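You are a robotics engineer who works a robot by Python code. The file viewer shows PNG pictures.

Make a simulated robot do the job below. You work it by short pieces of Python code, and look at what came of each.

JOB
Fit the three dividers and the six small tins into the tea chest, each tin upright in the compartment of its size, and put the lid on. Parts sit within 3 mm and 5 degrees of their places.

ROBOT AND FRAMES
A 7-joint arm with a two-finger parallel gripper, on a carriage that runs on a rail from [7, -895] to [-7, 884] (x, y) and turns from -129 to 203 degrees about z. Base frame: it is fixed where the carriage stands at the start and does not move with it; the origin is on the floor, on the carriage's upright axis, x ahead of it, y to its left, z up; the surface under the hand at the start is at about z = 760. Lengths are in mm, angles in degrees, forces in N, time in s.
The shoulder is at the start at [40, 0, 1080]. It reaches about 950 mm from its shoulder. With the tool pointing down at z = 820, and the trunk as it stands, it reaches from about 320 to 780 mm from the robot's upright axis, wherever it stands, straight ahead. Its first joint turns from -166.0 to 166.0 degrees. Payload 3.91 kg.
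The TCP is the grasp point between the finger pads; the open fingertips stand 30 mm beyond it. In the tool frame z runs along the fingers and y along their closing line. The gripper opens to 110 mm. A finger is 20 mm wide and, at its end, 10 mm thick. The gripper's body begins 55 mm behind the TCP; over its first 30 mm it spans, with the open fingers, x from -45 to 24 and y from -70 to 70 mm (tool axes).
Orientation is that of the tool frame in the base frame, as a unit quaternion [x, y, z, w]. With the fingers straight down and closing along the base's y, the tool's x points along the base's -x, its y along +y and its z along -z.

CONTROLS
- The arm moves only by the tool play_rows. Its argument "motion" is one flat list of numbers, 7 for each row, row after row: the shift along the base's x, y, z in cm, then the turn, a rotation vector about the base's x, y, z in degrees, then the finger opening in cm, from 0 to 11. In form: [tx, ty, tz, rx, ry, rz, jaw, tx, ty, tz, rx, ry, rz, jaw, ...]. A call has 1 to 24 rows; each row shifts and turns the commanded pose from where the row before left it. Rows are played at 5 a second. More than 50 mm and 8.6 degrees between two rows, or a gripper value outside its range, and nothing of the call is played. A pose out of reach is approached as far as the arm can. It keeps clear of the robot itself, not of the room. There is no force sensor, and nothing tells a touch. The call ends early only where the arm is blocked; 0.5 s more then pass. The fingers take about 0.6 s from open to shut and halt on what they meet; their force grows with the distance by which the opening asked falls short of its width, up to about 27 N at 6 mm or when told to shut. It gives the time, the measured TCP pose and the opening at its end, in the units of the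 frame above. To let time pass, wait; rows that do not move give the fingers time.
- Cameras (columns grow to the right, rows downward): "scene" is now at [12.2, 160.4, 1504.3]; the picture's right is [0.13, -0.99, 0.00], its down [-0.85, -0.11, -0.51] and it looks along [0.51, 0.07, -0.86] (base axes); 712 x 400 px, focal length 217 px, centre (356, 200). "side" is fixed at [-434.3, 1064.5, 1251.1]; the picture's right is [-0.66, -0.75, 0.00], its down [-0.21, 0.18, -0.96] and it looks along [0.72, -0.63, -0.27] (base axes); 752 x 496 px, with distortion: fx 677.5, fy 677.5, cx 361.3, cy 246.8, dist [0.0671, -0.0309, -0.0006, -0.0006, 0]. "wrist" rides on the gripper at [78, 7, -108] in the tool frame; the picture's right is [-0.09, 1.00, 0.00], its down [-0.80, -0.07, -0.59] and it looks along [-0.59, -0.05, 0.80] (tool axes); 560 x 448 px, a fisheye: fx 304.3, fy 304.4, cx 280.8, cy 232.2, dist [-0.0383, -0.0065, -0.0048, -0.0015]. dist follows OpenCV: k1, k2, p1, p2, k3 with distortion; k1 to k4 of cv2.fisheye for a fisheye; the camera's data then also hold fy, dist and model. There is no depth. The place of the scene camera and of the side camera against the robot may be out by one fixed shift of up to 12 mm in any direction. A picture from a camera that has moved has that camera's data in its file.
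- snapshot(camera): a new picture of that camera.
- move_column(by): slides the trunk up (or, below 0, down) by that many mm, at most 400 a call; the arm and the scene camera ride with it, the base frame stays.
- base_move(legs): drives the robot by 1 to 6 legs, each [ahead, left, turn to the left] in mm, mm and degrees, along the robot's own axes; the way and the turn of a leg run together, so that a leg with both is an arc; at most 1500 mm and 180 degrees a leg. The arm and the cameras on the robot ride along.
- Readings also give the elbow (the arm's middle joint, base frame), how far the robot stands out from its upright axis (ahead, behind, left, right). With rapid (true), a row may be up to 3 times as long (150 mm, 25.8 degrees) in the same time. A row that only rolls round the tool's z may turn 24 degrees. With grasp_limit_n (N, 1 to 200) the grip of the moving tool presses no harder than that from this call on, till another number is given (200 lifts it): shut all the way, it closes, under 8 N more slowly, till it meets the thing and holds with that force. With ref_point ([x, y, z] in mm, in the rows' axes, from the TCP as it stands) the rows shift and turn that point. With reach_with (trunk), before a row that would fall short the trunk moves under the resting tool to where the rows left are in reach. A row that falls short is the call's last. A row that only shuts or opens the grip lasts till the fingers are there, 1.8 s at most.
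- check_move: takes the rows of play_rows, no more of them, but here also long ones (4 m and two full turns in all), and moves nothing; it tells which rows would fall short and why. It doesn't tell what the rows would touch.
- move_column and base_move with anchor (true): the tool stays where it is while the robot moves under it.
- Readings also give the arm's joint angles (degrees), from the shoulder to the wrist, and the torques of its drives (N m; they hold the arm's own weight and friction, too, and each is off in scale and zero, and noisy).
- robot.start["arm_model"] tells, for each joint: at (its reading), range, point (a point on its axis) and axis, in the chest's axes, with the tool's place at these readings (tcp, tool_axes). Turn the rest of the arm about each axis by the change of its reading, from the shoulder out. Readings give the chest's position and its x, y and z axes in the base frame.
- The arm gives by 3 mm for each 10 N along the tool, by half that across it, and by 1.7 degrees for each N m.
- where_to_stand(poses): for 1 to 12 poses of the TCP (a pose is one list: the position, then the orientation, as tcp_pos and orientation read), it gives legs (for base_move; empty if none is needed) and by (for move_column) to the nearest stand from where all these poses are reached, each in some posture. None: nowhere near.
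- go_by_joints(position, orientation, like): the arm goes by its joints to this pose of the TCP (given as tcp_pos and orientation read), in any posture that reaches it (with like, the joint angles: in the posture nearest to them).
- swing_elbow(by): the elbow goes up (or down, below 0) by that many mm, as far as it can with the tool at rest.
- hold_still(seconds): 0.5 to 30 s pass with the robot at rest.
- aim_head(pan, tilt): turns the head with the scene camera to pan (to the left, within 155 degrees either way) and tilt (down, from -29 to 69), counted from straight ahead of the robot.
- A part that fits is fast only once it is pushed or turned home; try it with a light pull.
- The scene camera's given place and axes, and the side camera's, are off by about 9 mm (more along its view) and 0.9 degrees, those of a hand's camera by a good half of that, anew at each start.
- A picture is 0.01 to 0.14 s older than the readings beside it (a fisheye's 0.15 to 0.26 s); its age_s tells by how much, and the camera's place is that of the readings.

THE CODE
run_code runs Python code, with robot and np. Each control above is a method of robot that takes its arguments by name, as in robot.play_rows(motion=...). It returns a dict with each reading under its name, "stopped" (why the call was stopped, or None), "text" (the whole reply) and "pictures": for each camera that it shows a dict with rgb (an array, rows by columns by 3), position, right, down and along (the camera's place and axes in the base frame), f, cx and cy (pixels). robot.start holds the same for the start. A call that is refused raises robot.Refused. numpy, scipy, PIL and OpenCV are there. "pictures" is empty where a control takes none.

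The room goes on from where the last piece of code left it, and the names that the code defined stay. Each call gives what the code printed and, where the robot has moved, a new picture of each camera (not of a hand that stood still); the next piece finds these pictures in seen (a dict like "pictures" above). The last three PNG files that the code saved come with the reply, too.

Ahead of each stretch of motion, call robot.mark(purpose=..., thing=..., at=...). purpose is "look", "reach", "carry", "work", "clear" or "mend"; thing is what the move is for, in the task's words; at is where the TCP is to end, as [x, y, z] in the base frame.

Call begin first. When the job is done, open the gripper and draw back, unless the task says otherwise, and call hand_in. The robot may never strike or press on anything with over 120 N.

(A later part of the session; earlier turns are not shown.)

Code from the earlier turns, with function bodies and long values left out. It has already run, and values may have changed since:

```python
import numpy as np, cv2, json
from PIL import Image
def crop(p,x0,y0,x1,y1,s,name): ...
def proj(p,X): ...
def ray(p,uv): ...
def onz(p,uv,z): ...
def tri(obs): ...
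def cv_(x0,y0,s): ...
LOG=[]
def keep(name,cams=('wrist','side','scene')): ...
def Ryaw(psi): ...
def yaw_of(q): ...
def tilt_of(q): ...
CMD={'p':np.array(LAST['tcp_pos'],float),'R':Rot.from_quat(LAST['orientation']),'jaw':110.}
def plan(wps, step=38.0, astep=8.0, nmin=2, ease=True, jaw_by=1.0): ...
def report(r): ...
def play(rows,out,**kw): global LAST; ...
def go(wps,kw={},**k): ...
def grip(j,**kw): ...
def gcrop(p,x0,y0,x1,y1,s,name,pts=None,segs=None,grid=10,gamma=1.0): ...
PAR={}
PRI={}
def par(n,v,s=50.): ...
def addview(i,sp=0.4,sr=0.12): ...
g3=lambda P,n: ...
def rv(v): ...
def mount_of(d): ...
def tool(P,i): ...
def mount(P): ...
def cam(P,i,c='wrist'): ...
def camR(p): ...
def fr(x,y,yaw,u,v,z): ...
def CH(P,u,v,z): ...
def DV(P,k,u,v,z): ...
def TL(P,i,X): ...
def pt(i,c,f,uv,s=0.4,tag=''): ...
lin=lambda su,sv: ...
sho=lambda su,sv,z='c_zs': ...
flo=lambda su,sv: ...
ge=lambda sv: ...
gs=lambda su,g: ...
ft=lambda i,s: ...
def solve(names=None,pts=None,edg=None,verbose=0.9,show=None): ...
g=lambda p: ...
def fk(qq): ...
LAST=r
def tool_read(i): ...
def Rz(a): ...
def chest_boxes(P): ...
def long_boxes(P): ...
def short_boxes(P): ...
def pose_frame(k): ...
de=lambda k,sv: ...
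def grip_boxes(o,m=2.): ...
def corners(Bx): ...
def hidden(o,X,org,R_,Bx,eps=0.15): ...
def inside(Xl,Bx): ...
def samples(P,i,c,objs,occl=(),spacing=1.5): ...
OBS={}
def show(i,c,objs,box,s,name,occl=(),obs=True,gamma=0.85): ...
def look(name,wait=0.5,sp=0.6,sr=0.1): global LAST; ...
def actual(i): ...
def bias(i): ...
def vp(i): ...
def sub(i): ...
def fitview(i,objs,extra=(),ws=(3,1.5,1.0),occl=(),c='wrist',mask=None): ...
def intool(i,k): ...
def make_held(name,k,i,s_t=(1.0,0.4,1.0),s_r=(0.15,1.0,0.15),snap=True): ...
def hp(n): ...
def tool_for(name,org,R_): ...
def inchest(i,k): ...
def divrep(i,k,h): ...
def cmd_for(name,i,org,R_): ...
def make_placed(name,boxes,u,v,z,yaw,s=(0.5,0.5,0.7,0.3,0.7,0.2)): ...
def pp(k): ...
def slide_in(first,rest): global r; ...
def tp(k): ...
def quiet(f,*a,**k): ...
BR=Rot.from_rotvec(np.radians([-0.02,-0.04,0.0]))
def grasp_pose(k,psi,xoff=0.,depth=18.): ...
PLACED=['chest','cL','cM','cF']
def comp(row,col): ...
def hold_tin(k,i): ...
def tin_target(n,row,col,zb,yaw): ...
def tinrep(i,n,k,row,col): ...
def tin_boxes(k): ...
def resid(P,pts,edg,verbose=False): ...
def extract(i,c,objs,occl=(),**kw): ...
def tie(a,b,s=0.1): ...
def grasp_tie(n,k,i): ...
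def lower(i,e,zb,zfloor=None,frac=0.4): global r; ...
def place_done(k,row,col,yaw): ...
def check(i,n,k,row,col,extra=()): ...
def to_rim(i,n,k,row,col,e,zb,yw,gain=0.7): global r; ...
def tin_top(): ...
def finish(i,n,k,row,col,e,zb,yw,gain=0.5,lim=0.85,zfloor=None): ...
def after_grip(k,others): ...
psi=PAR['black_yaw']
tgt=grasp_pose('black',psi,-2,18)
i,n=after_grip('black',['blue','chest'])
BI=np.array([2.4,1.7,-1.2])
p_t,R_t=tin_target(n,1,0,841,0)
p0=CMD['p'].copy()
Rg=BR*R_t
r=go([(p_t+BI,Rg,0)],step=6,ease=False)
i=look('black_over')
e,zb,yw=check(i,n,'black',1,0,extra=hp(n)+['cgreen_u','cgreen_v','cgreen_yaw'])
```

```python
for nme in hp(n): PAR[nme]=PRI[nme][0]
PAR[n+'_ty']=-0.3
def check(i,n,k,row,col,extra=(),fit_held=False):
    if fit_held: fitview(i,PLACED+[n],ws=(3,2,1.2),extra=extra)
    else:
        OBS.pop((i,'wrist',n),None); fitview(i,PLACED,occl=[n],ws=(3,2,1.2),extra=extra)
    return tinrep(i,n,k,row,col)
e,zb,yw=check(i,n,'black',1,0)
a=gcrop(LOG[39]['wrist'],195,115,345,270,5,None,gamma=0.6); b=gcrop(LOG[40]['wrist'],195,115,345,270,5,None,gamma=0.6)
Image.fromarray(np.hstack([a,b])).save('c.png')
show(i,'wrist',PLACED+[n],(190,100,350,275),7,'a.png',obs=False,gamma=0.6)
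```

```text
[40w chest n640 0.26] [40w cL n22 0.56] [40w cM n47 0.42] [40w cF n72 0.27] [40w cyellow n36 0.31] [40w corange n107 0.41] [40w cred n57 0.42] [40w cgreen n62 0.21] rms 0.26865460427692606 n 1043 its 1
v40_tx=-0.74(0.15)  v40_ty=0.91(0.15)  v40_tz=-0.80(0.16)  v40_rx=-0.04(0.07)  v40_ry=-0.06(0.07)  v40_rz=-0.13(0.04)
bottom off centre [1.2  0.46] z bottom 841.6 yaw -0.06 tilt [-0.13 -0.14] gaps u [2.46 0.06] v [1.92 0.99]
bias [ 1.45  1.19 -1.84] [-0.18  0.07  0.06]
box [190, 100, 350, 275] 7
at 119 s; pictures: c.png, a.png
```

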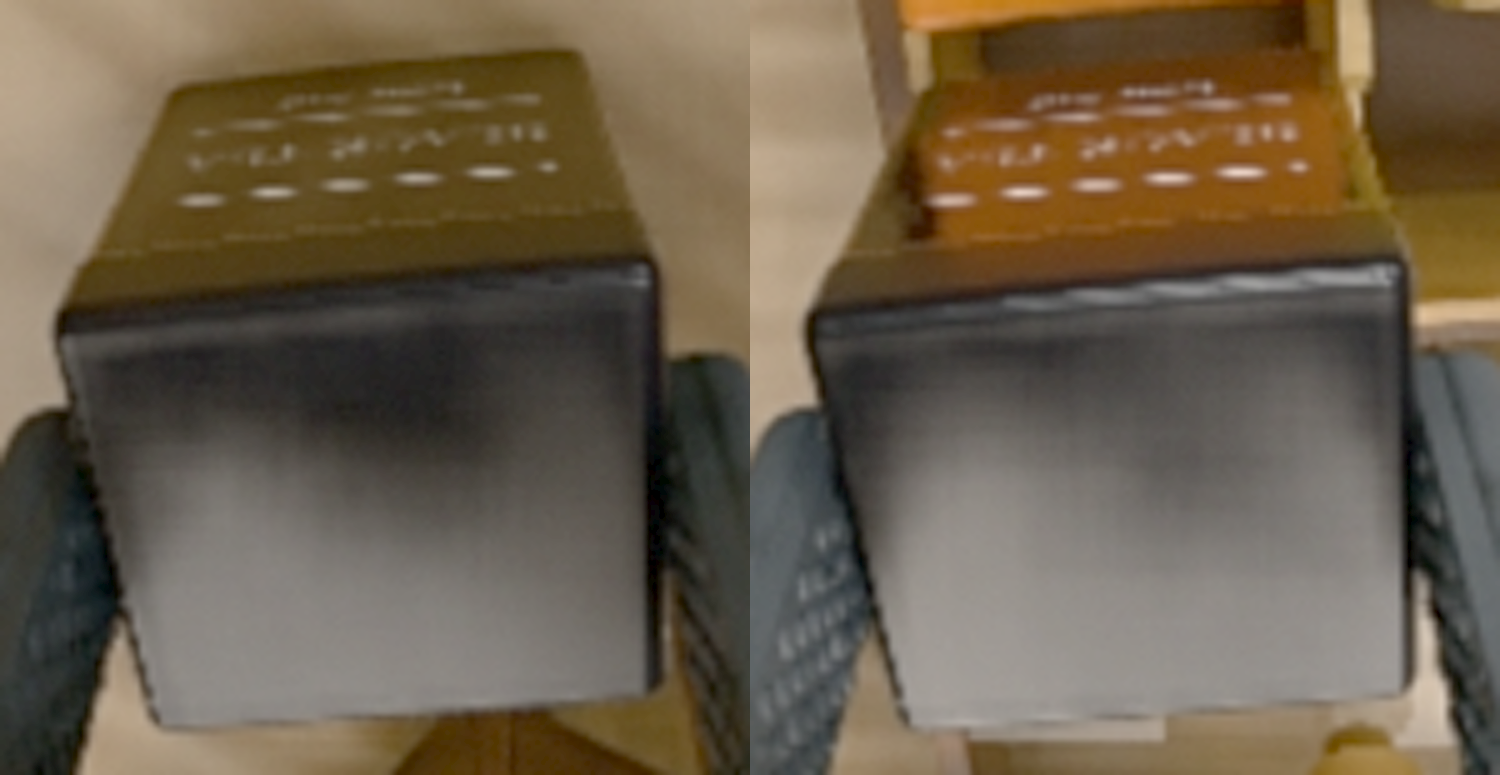

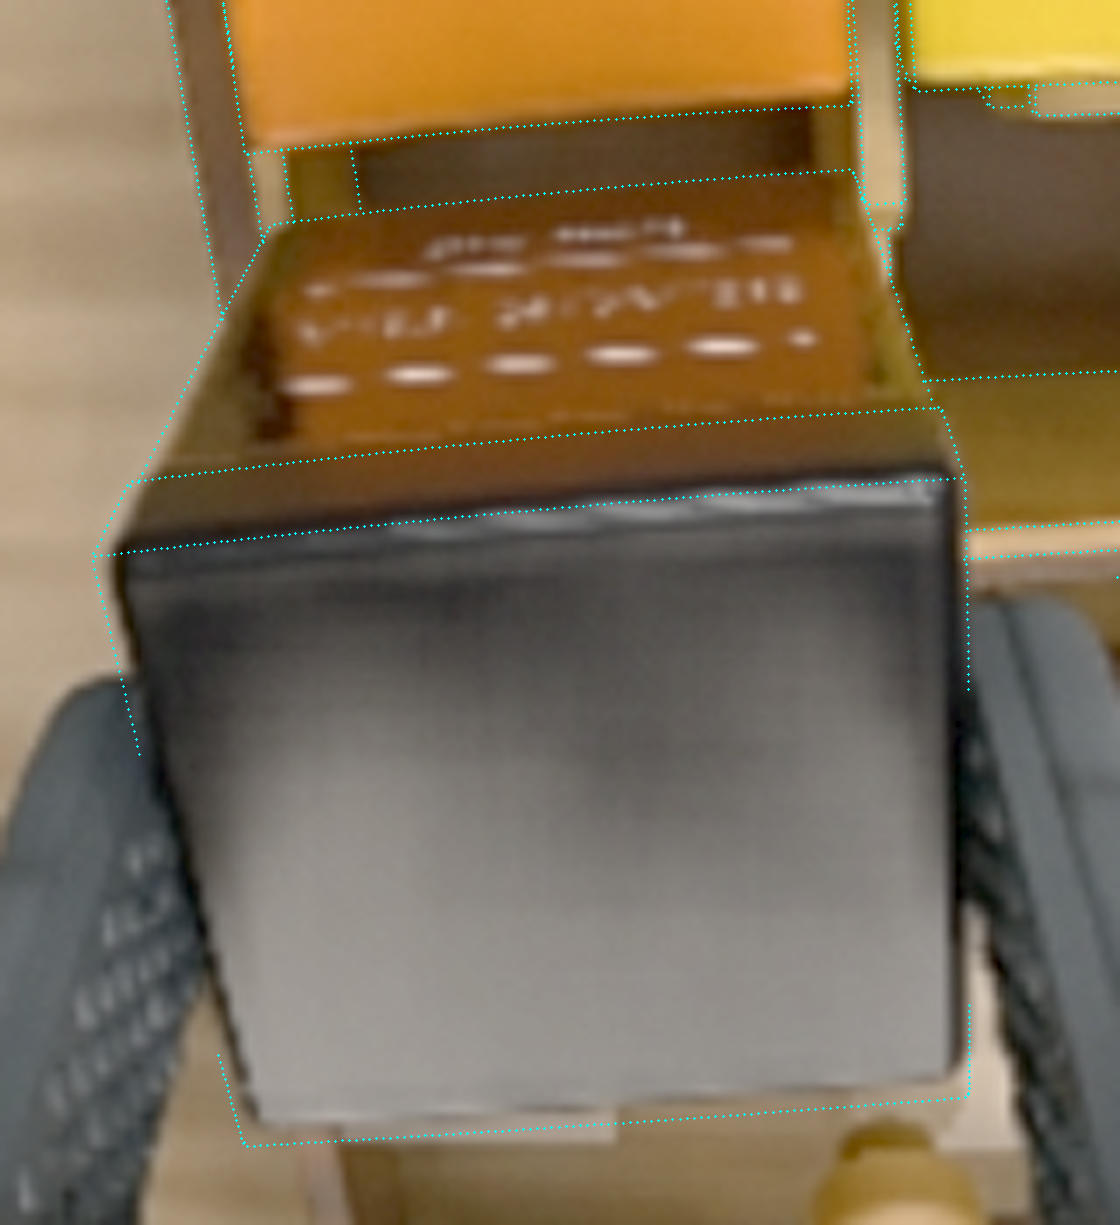

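```python
PAR[n+'_tx']+=0.25
e,zb,yw=tinrep(i,n,'black',1,0)
i,e,zb,yw,ok=finish(i,n,'black',1,0,e,zb,yw,gain=0.8,lim=0.9)
```

```text
bottom off centre [0.95 0.46] z bottom 841.6 yaw -0.06 tilt [-0.13 -0.14] gaps u [2.21 0.31] v [1.92 0.99]
bias [ 1.45  1.19 -1.84] [-0.18  0.07  0.06]
t 120.4 stopped None tcp [455.3, 356.8, 919.4] yaw 7.00 tilt [0.1  0.24] open 57.2
   cmd [455.83 358.74 918.19] yaw 7.06 tilt [ 0.14 -0.01] err [-0.53 -1.94  1.21] q [19.9, 27.6, 28.3, 122.9, -22.5, 34.4, 17.2] tau [-1.3, -16.08, 0.82, -5.26, 0.08, -0.09, -0.05]
t 121.4 stopped None tcp [453.1, 357.7, 908.4] yaw 7.00 tilt [0.1  0.24] open 57.2
   cmd [455.83 358.74 906.66] yaw 7.06 tilt [ 0.14 -0.01] err [-2.73 -1.04  1.74] q [18.9, 28.9, 27.2, 123.1, -23.6, 32.9, 18.1] tau [-1.56, -16.59, 0.48, -5.31, 0.02, -0.2, 0.01]
view 41 black_rim
t 121.9 stopped None tcp [453.1, 357.7, 908.4] yaw 7.11 tilt [0.1  0.24] open 57.2
   cmd [455.83 358.74 906.66] yaw 7.06 tilt [ 0.14 -0.01] err [-2.73 -1.04  1.74] q [18.9, 28.9, 27.2, 123.1, -23.6, 32.9, 18.1] tau [-1.35, -16.77, 1.2, -5.61, 0.08, -0.06, -0.06]
[41w chest n701 0.30] [41w cL n22 0.40] [41w cM n63 0.40] [41w cF n69 0.25] [41w cyellow n21 0.32] [41w corange n133 0.38] [41w cred n61 0.40] [41w cgreen n47 0.27] rms 0.25852919242861516 n 1117 its 1
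v41_tx=0.68(0.13)  v41_ty=-0.79(0.12)  v41_tz=-0.29(0.15)  v41_rx=-0.10(0.07)  v41_ry=-0.13(0.07)  v41_rz=-0.11(0.04)
bottom off centre [-0.57 -1.  ] z bottom 820.9 yaw -0.08 tilt [-0.15 -0.07] gaps u [0.68 1.83] v [0.45 2.45]
bias [ 2.13  2.26 -1.8 ] [-0.11  0.1   0.12]
box [80, 0, 480, 300] 3
box [255, 250, 385, 360] 10
lowered False
at 122 s; pictures: scene, wrist, side, a.png, b.png
```

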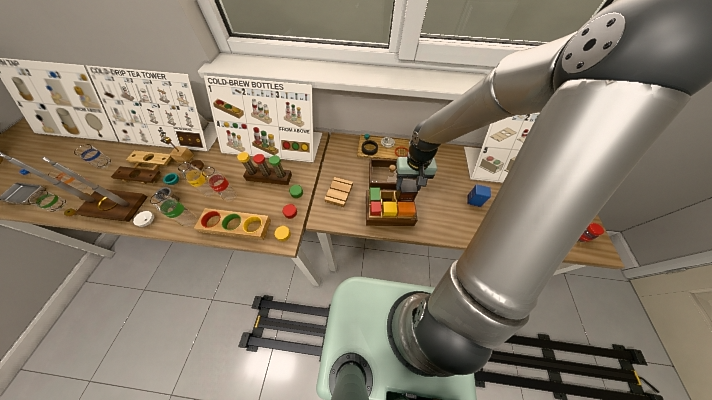

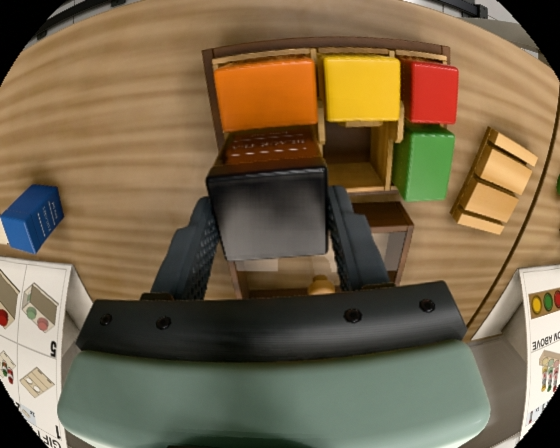

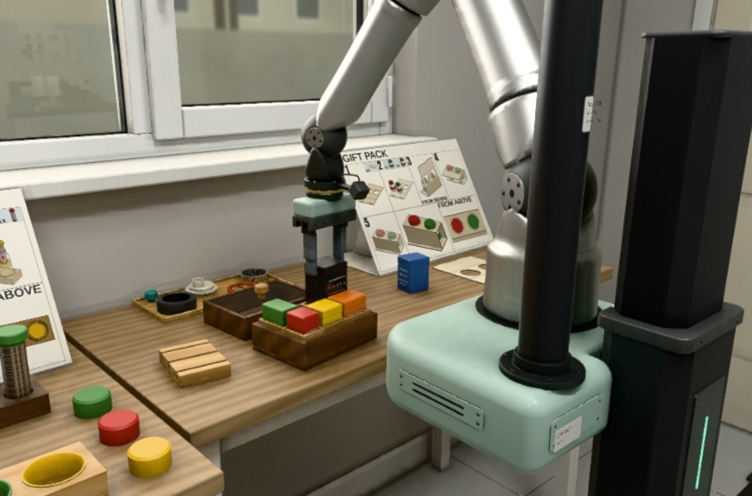

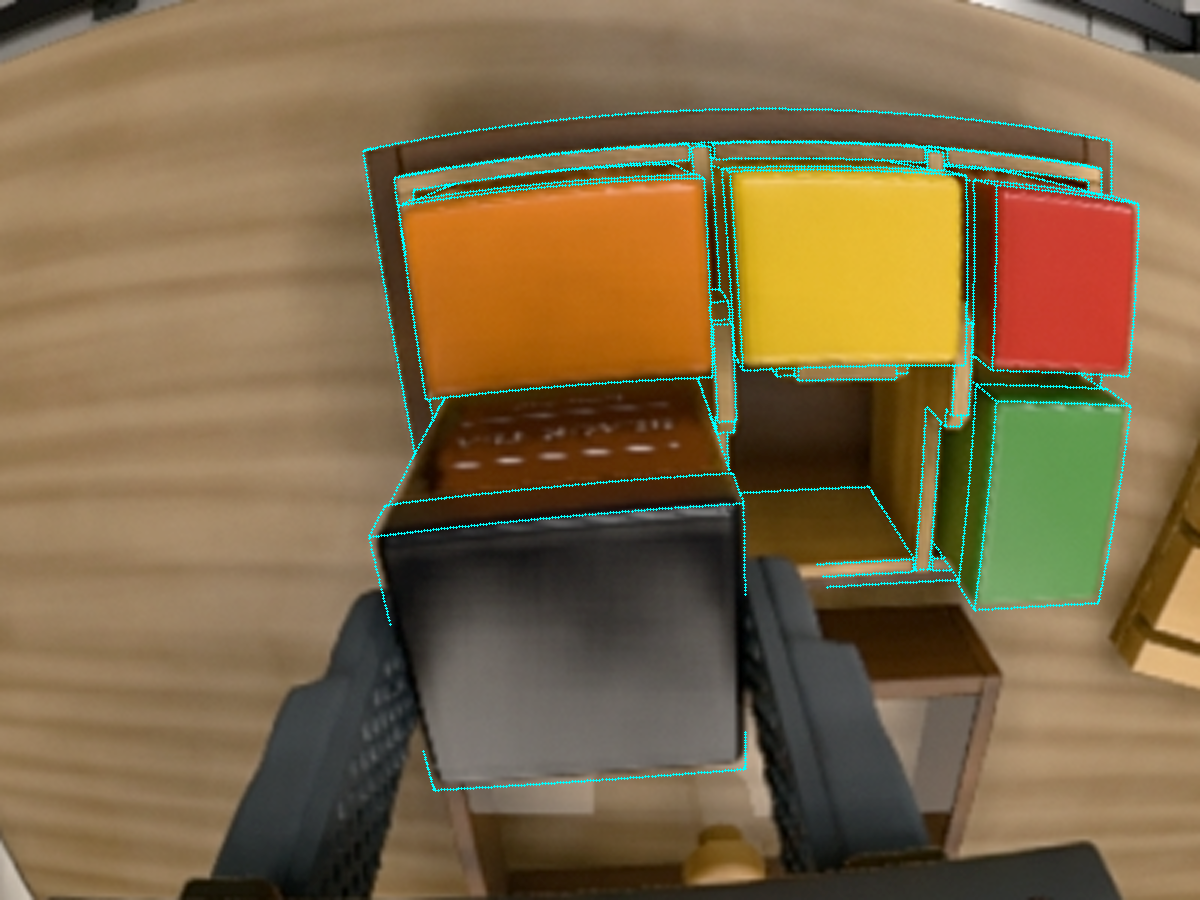

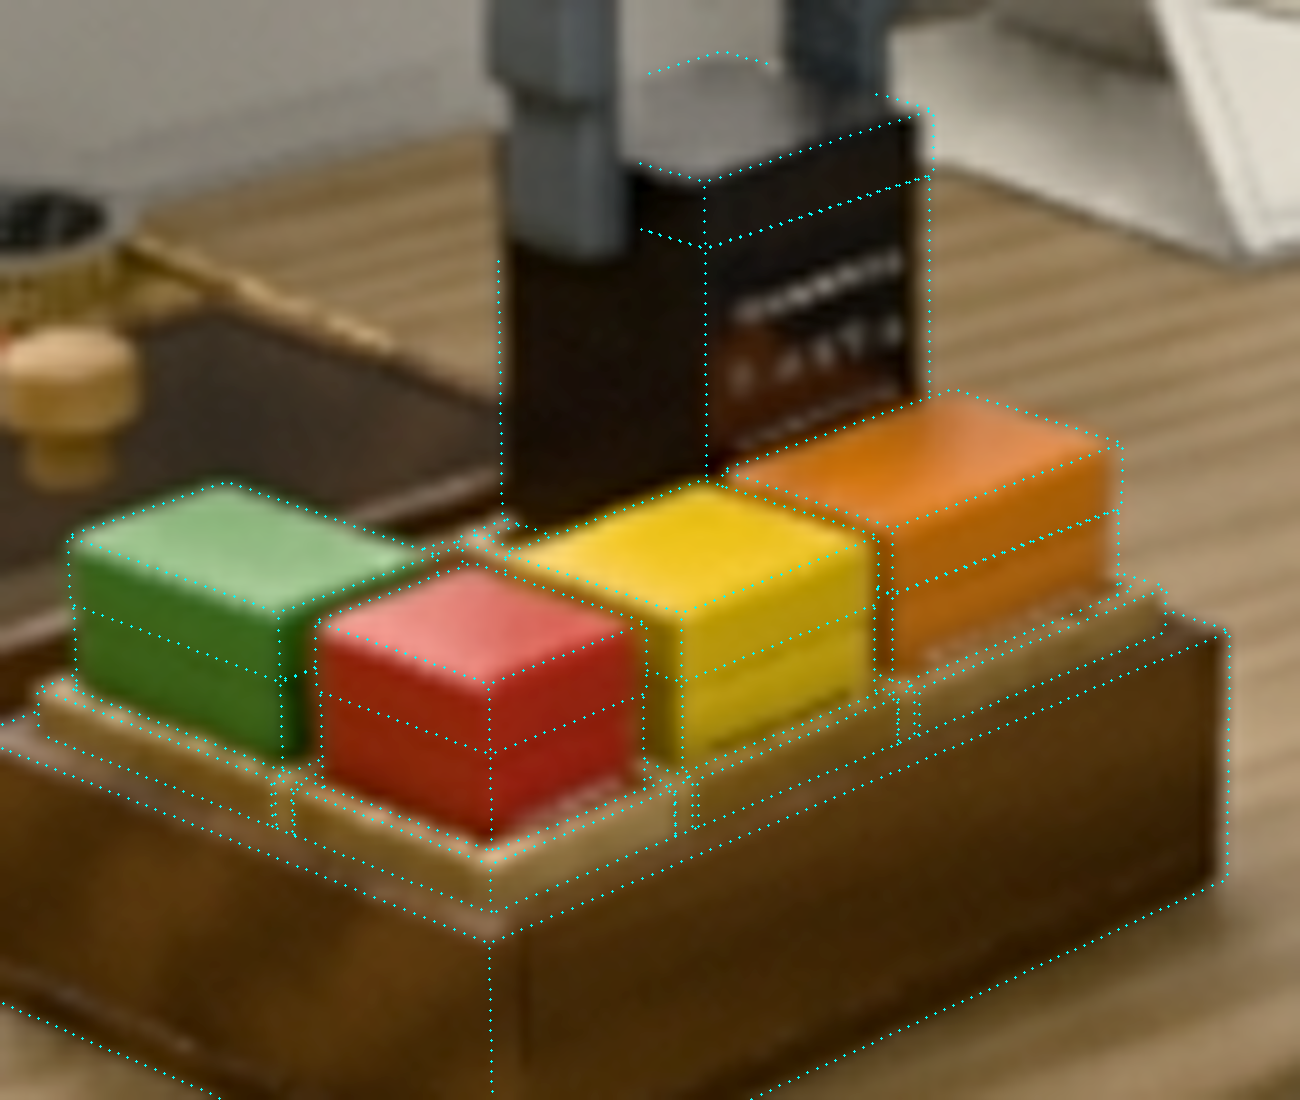

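```python
ok=lower(i,e,zb,frac=0.7)
i=look('black_down'); e,zb,yw=check(i,n,'black',1,0)
show(i,'wrist',PLACED+[n],(140,0,540,300),3,'a.png',obs=False)
show(i,'side',PLACED+[n],(255,250,385,360),10,'b.png')
```

```text
t 122.8 stopped None tcp [455.0, 357.9, 901.9] yaw 7.11 tilt [0.1  0.24] open 57.2
   cmd [456.15 359.49 899.2 ] yaw 7.06 tilt [ 0.14 -0.01] err [-1.15 -1.59  2.7 ] q [18.0, 29.8, 26.4, 123.1, -24.3, 31.9, 19.0] tau [-1.27, -16.75, 0.99, -4.76, 0.02, -0.17, 0.03]
t 124.3 stopped None tcp [454.9, 357.2, 858.8] yaw 7.11 tilt [0.1  0.24] open 57.2
   cmd [456.15 359.49 856.81] yaw 7.06 tilt [ 0.14 -0.01] err [-1.25 -2.29  1.99] q [14.2, 35.2, 21.7, 123.1, -28.2, 26.3, 22.2] tau [-1.24, -18.01, 0.88, -4.84, 0.05, -0.16, -0.07]
view 42 black_down
t 124.8 stopped None tcp [454.8, 357.1, 859.0] yaw 7.11 tilt [0.1  0.24] open 57.2
   cmd [456.15 359.49 856.81] yaw 7.06 tilt [ 0.14 -0.01] err [-1.35 -2.39  2.19] q [14.2, 35.1, 21.7, 123.2, -28.2, 26.3, 22.1] tau [-0.68, -17.32, 1.06, -4.31, 0.14, -0.05, -0.09]
[42w chest n635 0.36] [42w cL n27 0.63] [42w cM n59 0.52] [42w cF n97 0.30] [42w cyellow n15 1.51] [42w corange n88 0.57] [42w cred n26 0.54] [42w cgreen n22 0.42] rms 0.4378580209752221 n 969 its 1
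v42_tx=-0.16(0.06)  v42_ty=-0.18(0.06)  v42_tz=-0.94(0.12)  v42_rx=-0.03(0.06)  v42_ry=-0.16(0.06)  v42_rz=-0.17(0.03)
bottom off centre [ 0.29 -0.64] z bottom 770.4 yaw -0.11 tilt [-0.2  -0.16] gaps u [1.52 0.95] v [0.8  2.07]
bias [ 1.69  2.69 -1.1 ] [-0.21  0.14  0.16]
box [140, 0, 540, 300] 3
box [255, 250, 385, 360] 10
at 125 s; pictures: scene, wrist, side, a.png, b.png
```

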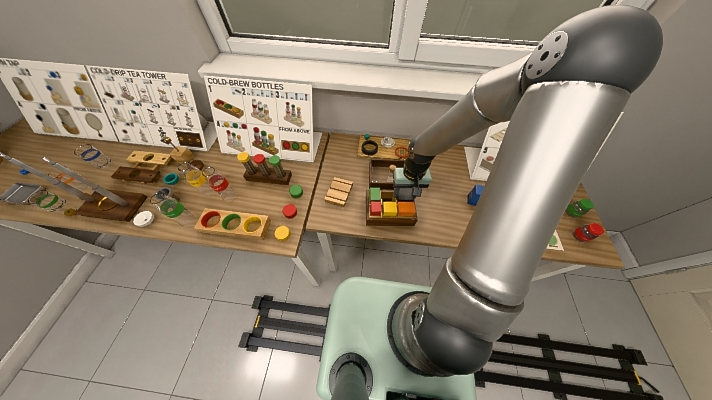

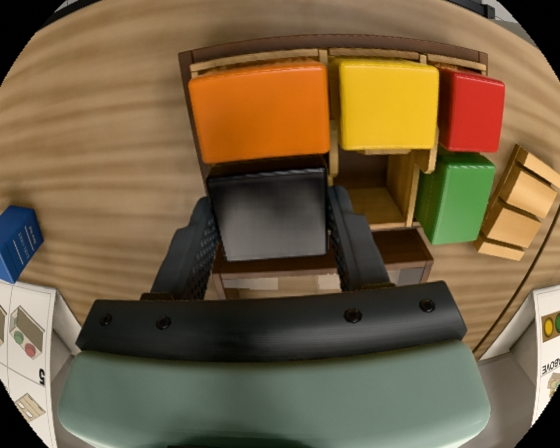

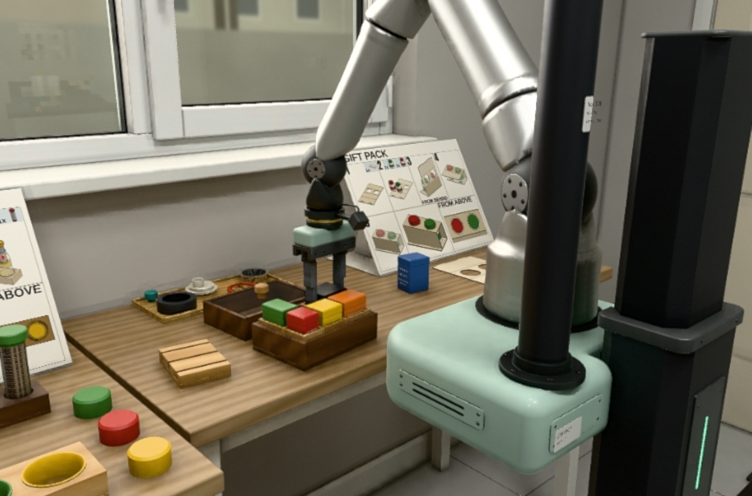

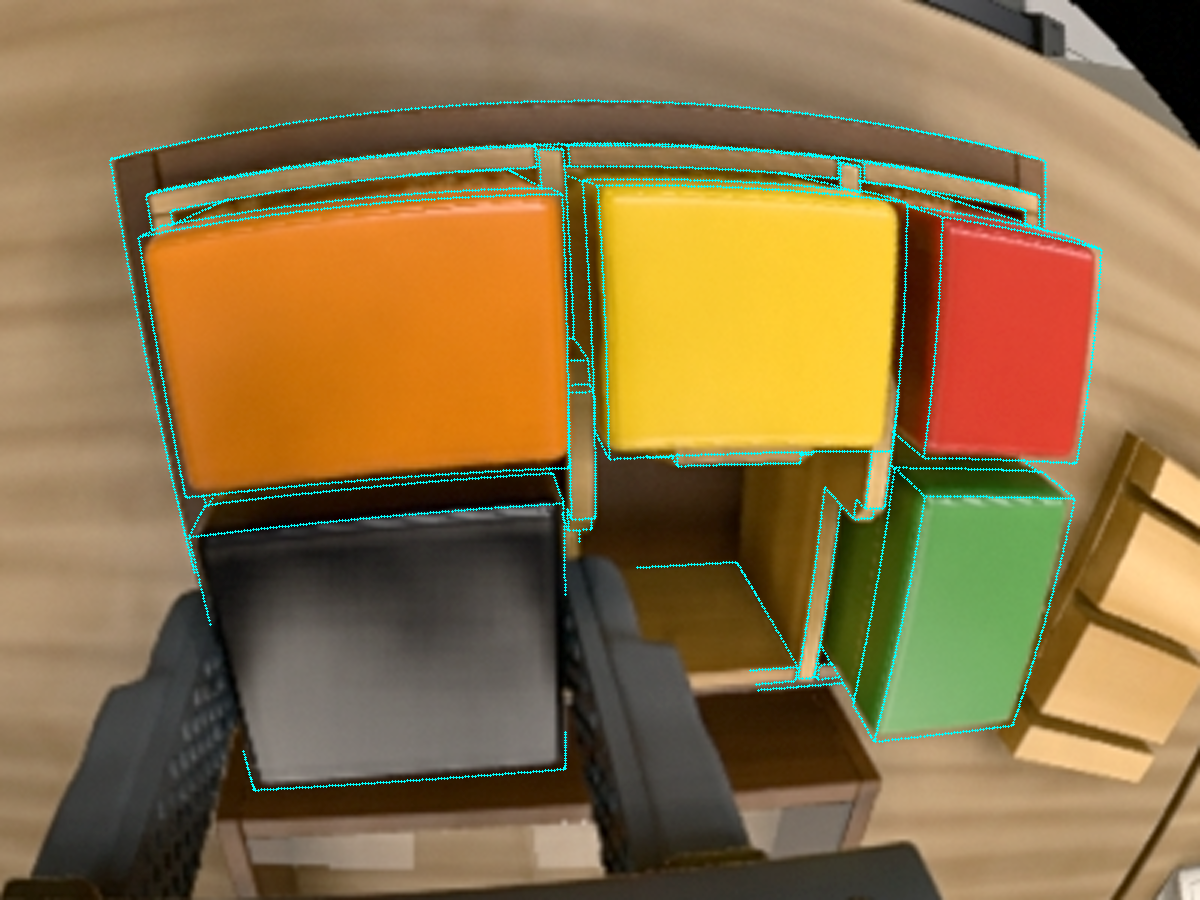

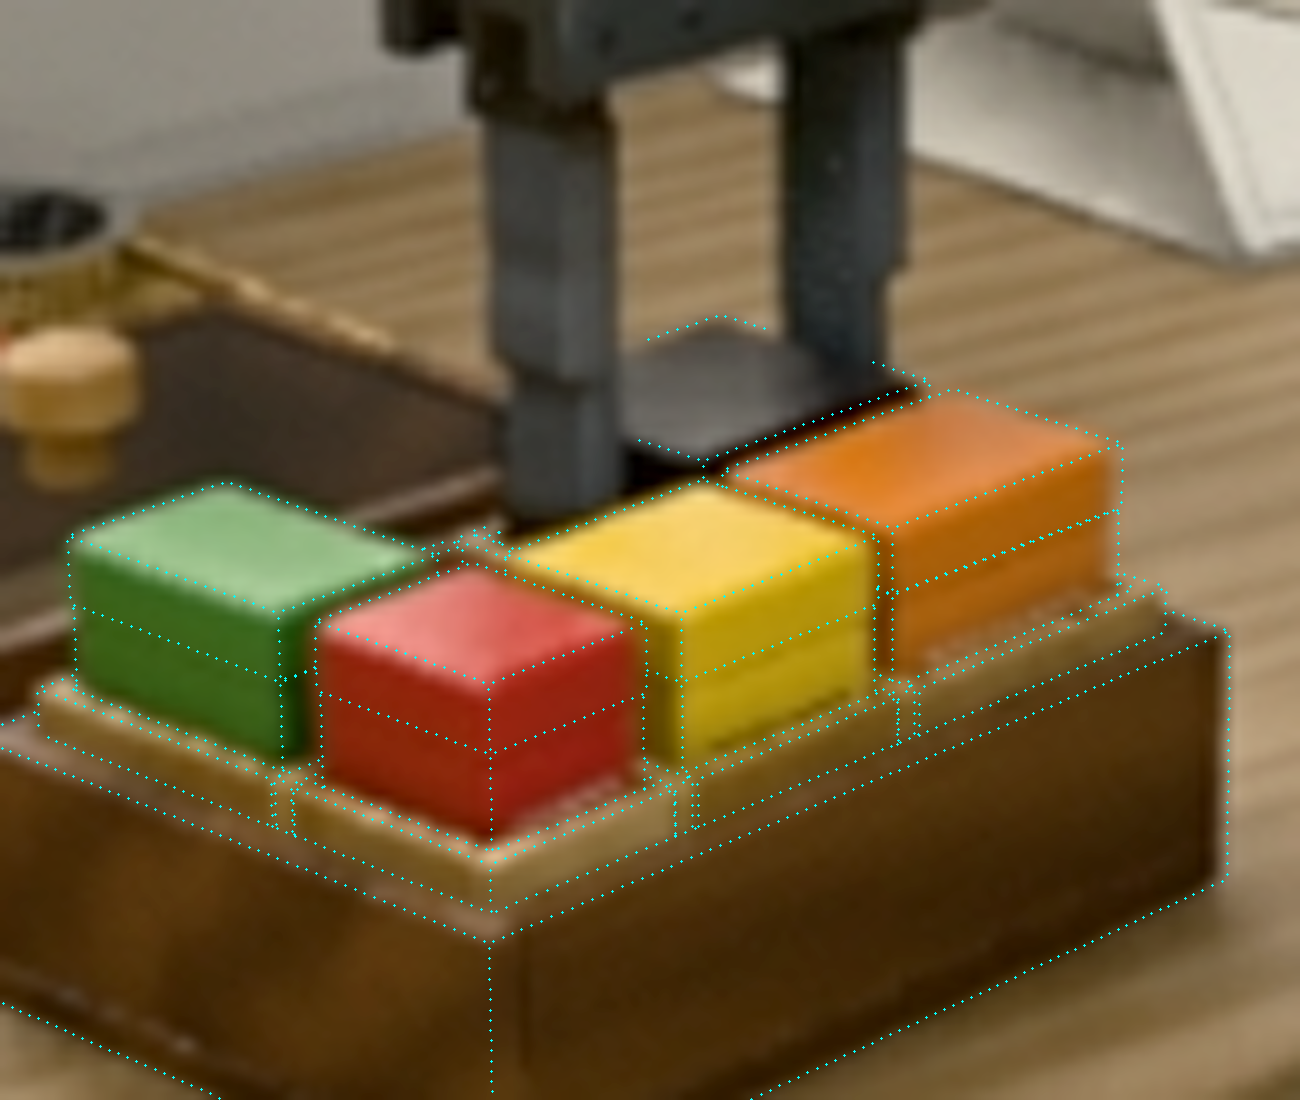

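```python
robot.mark(purpose='clear',thing='black tin',at=[float(x) for x in CMD['p']+[0,0,35]])
r=grip(68)
place_done('black',1,0,0)
BI=np.array([2.0,1.8,-1.0])
psi=PAR['blue_yaw']-90; tgt=grasp_pose('blue',psi,0,7); print(tgt,psi)
robot.mark(purpose='reach',thing='blue tin',at=[float(x) for x in tgt])
p0=CMD['p'].copy(); Rg=BR*Ryaw(psi)
r=go([(p0+[0,0,27],CMD['R'],68),(p0+[4,-20,37],BR*Ryaw(6),68),(tgt+BI+[-4,16,30],Rg,70),(tgt+BI+[0,0,18],Rg,70),(tgt+BI,Rg,66)],step=38)
i=look('pregrasp_blue')
quiet(fitview,i,['blue'],ws=(4,2,1.3))
extract(i,'side',['blue'],w=1.5)
solve(vp(i)+['blue_x','blue_y','blue_yaw'],[],{k:v for k,v in OBS.items() if k[2]=='blue'},verbose=0)
o,R_=intool(i,'blue'); print(o); print(np.degrees(R_)); print(bias(i)[0])
show(i,'wrist',['blue'],(170,90,390,290),5,'a.png',obs=False)
show(i,'side',['blue'],(380,215,450,300),14,'b.png',obs=False)
```

```text
t 125.4 stopped None tcp [454.8, 357.1, 859.0] yaw 7.00 tilt [0.1  0.24] open 68.4
   cmd [456.15 359.49 856.81] yaw 7.06 tilt [ 0.14 -0.01] err [-1.35 -2.39  2.19] q [14.2, 35.1, 21.7, 123.2, -28.2, 26.3, 22.1] tau [-1.44, -17.57, 0.93, -4.55, 0.13, -0.06, -0.07]
[517.09  68.93 857.55] -6.939701179660574
t 128.1 stopped None tcp [517.1, 71.4, 858.2] yaw -7.00 tilt [ 0.11 -0.01] open 66.4
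   cmd [519.09  70.73 856.55] yaw -6.94 tilt [ 0.04 -0.02] err [-1.99  0.67  1.65] q [42.7, 46.7, 20.5, 97.5, -23.3, 40.0, -3.5] tau [-0.59, -21.75, 1.55, -6.01, 0.14, -0.07, -0.16]
view 43 pregrasp_blue
t 128.6 stopped None tcp [517.3, 71.4, 858.5] yaw -6.77 tilt [ 0.11 -0.01] open 66.4
   cmd [519.09  70.73 856.55] yaw -6.94 tilt [ 0.04 -0.02] err [-1.79  0.67  1.95] q [42.8, 46.7, 20.5, 97.4, -23.2, 40.1, -3.6] tau [-1.67, -22.34, 1.16, -5.72, 0.1, -0.1, 0.0]
rms 0.4216565545827912 n 838 its 2
v43_tx=0.70(0.21)  v43_ty=-1.42(0.13)  v43_tz=-1.98(0.30)  v43_rx=0.02(0.09)  v43_ry=-0.03(0.09)  v43_rz=0.03(0.10)  blue_x=517.05(0.08)  blue_y=69.01(0.09)  blue_yaw=82.33(0.23)
[ 1.11 -0.68 21.9 ]
[[ -0.88  57.29  -0.17]
 [ 57.29   0.88   0.01]
 [  0.02  -0.17 -57.3 ]]
[0.93 1.17 0.1 ]
box [170, 90, 390, 290] 5
box [380, 215, 450, 300] 14
at 129 s; pictures: scene, wrist, side, a.png, b.png
```

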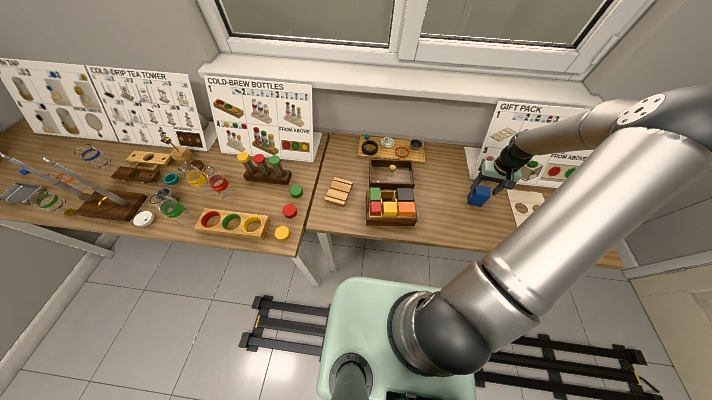

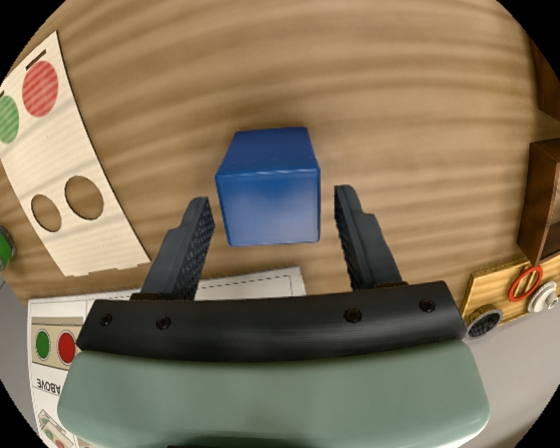

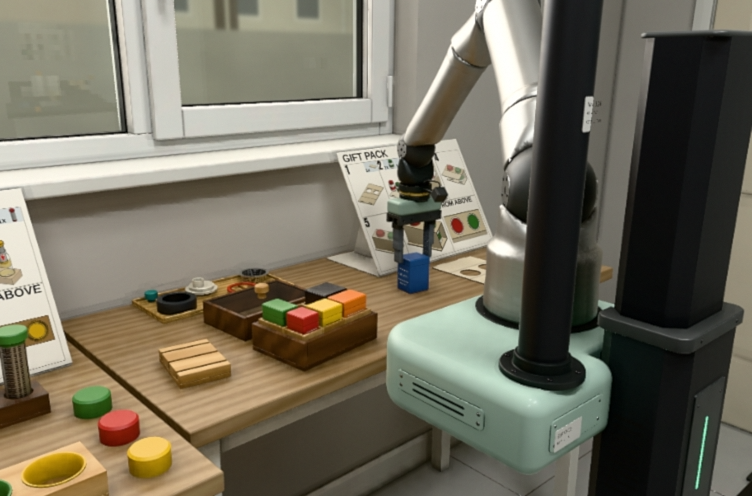

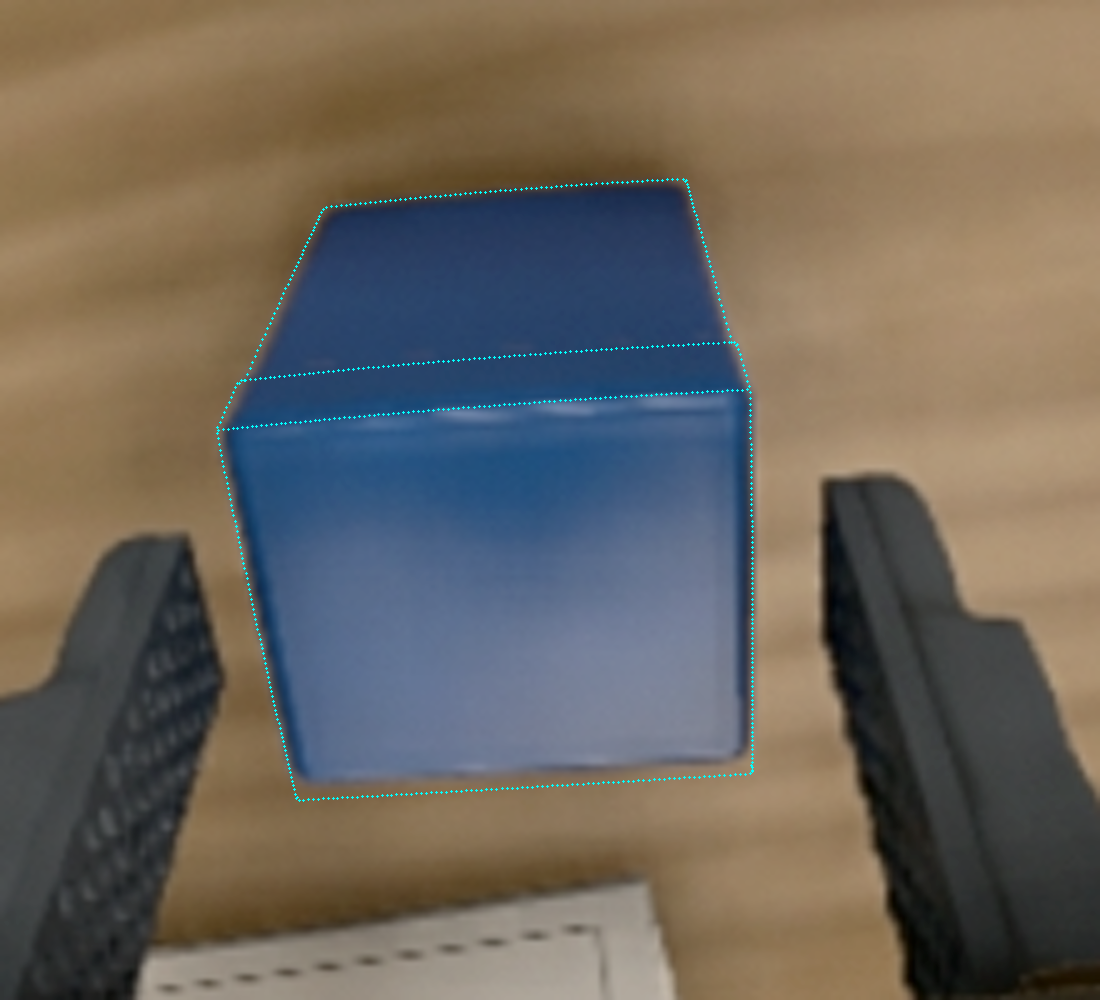

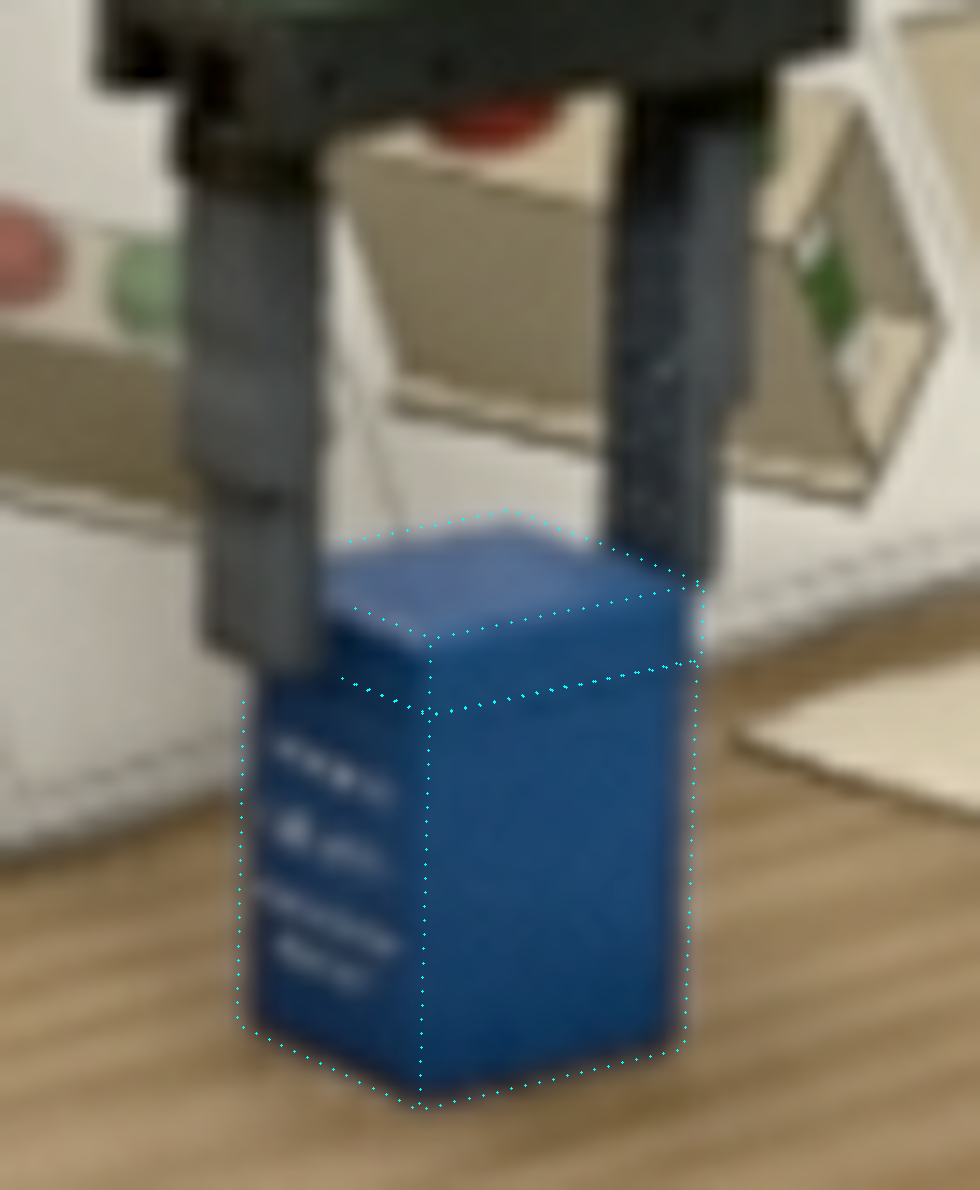

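```python
r=grip(0)
i,n=after_grip('blue',[])
print(LAST['opening'])
```

```text
t 129.5 stopped None tcp [517.3, 71.3, 858.6] yaw -6.88 tilt [0.12 0.11] open 52.3
   cmd [519.09  70.73 856.55] yaw -6.94 tilt [ 0.04 -0.02] err [-1.79  0.57  2.05] q [42.8, 46.7, 20.5, 97.3, -23.2, 40.1, -3.6] tau [-1.63, -21.57, 1.32, -6.24, 0.05, -0.07, -0.07]
view 44 grip_blue
t 129.5 stopped None tcp [517.3, 71.3, 858.6] yaw -6.88 tilt [0.12 0.11] open 52.3
   cmd [519.09  70.73 856.55] yaw -6.94 tilt [ 0.04 -0.02] err [-1.79  0.57  2.05] q [42.8, 46.7, 20.5, 97.3, -23.2, 40.1, -3.6] tau [-1.63, -21.57, 1.32, -6.24, 0.05, -0.07, -0.07]
[44w gblue n130 0.31] rms 0.2601947925547741 n 130 its 1
v44_tx=0.06(0.57)  v44_ty=-0.15(0.57)  v44_tz=-1.67(0.32)  v44_rx=0.02(0.09)  v44_ry=-0.01(0.10)  v44_rz=0.00(0.10)  gblue_x=516.43(0.61)  gblue_y=70.75(0.58)  gblue_yaw=82.22(0.29)
in tool [ 1.17 -0.17 22.27]
[[ -0.9   57.29  -0.14]
 [ 57.29   0.9    0.09]
 [  0.09  -0.14 -57.3 ]]
box [60, 40, 500, 300] 3
52.3
at 130 s; pictures: scene, wrist, side, a.png
```

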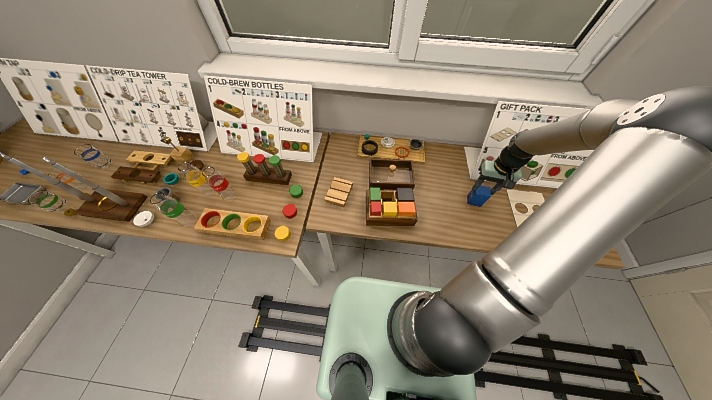

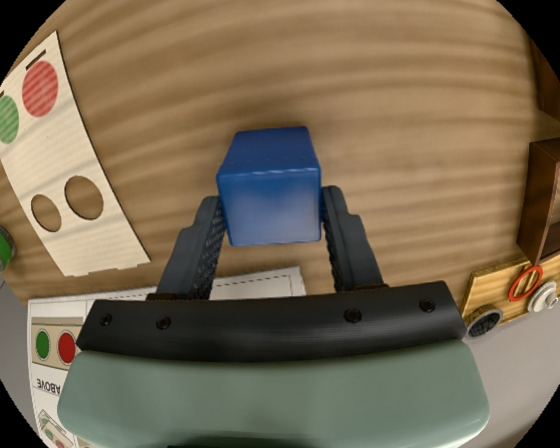

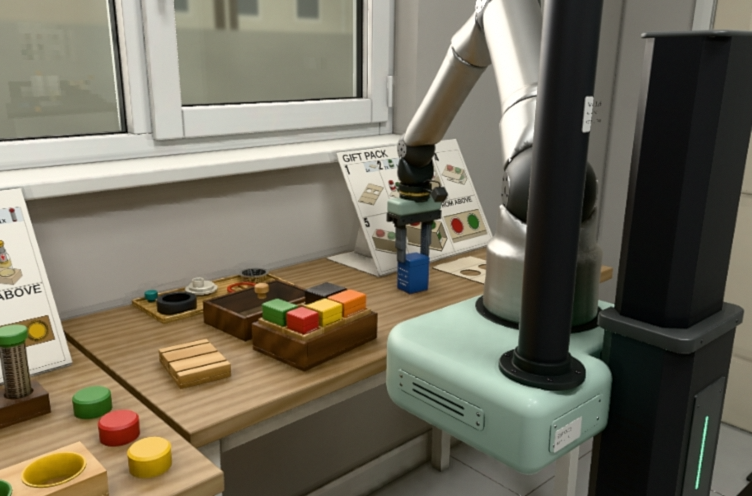

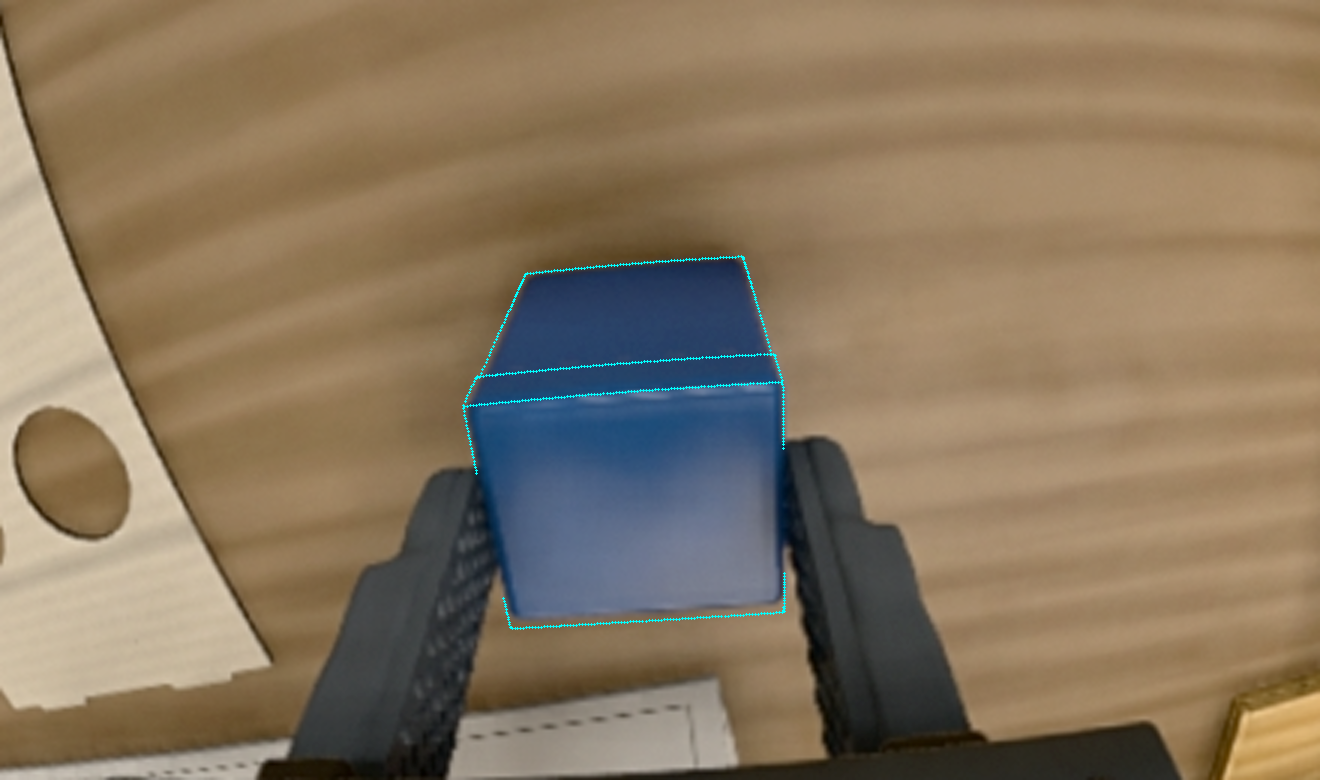

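```python
BI=np.array([2.2,1.9,-1.2])
p_t,R_t=tin_target(n,1,1,841,0); print(p_t,yaw_of(R_t.as_quat()))
robot.mark(purpose='carry',thing='blue tin',at=[float(x) for x in p_t-[0,0,62]])
p0=CMD['p'].copy()
r=go([(p0+[0,0,8],CMD['R'],0),(p0+[-3,14,24],BR*Ryaw(-10),0)],step=10)
i=look('blue_lifted')
PRI[n+'_rz']=(0,1.0); PRI[n+'_tz']=(23.5,0.5); PRI[n+'_tx']=(1.0,1.0)
extract(i,'wrist',[n],w=3.6); extract(i,'side',[n],w=1.6)
solve(hp(n)+vp(i),[],sub(i))
show(i,'wrist',[n],(190,105,350,265),7,'a.png')
show(i,'side',[n],(370,200,450,300),12,'b.png')
```

```text
[445.76 414.14 937.57] -82.985140548744
t 130.8 stopped None tcp [513.7, 82.7, 882.3] yaw -9.98 tilt [-0.25 -0.21] open 52.3
   cmd [516.09  84.73 880.55] yaw -10.00 tilt [ 0.04 -0.02] err [-2.39 -2.03  1.75] q [41.8, 43.1, 20.5, 99.3, -21.4, 41.8, -0.4] tau [-1.58, -21.6, 1.25, -6.68, 0.1, 0.01, 0.03]
view 45 blue_lifted
t 131.3 stopped None tcp [514.7, 82.8, 883.1] yaw -9.98 tilt [-0.13 -0.22] open 52.3
   cmd [516.09  84.73 880.55] yaw -10.00 tilt [ 0.04 -0.02] err [-1.39 -1.93  2.55] q [41.7, 43.1, 20.5, 99.2, -21.4, 41.8, -0.4] tau [-1.51, -21.59, 1.21, -6.2, 0.08, -0.12, -0.08]
[45w hblue n181 0.80] [45s hblue n58 0.20] rms 0.6568295427011954 n 239 its 3
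hblue_tx=1.59(0.20)  hblue_ty=0.11(0.09)  hblue_tz=22.63(0.25)  hblue_rx=0.11(0.14)  hblue_ry=-0.20(0.20)  hblue_rz=-0.21(0.30)  v45_tx=0.15(0.46)  v45_ty=0.41(0.47)  v45_tz=-0.63(0.37)  v45_rx=0.01(0.10)  v45_ry=0.00(0.10)  v45_rz=-0.00(0.10)
box [190, 105, 350, 265] 7
box [370, 200, 450, 300] 12
at 131 s; pictures: scene, wrist, side, a.png, b.png
```

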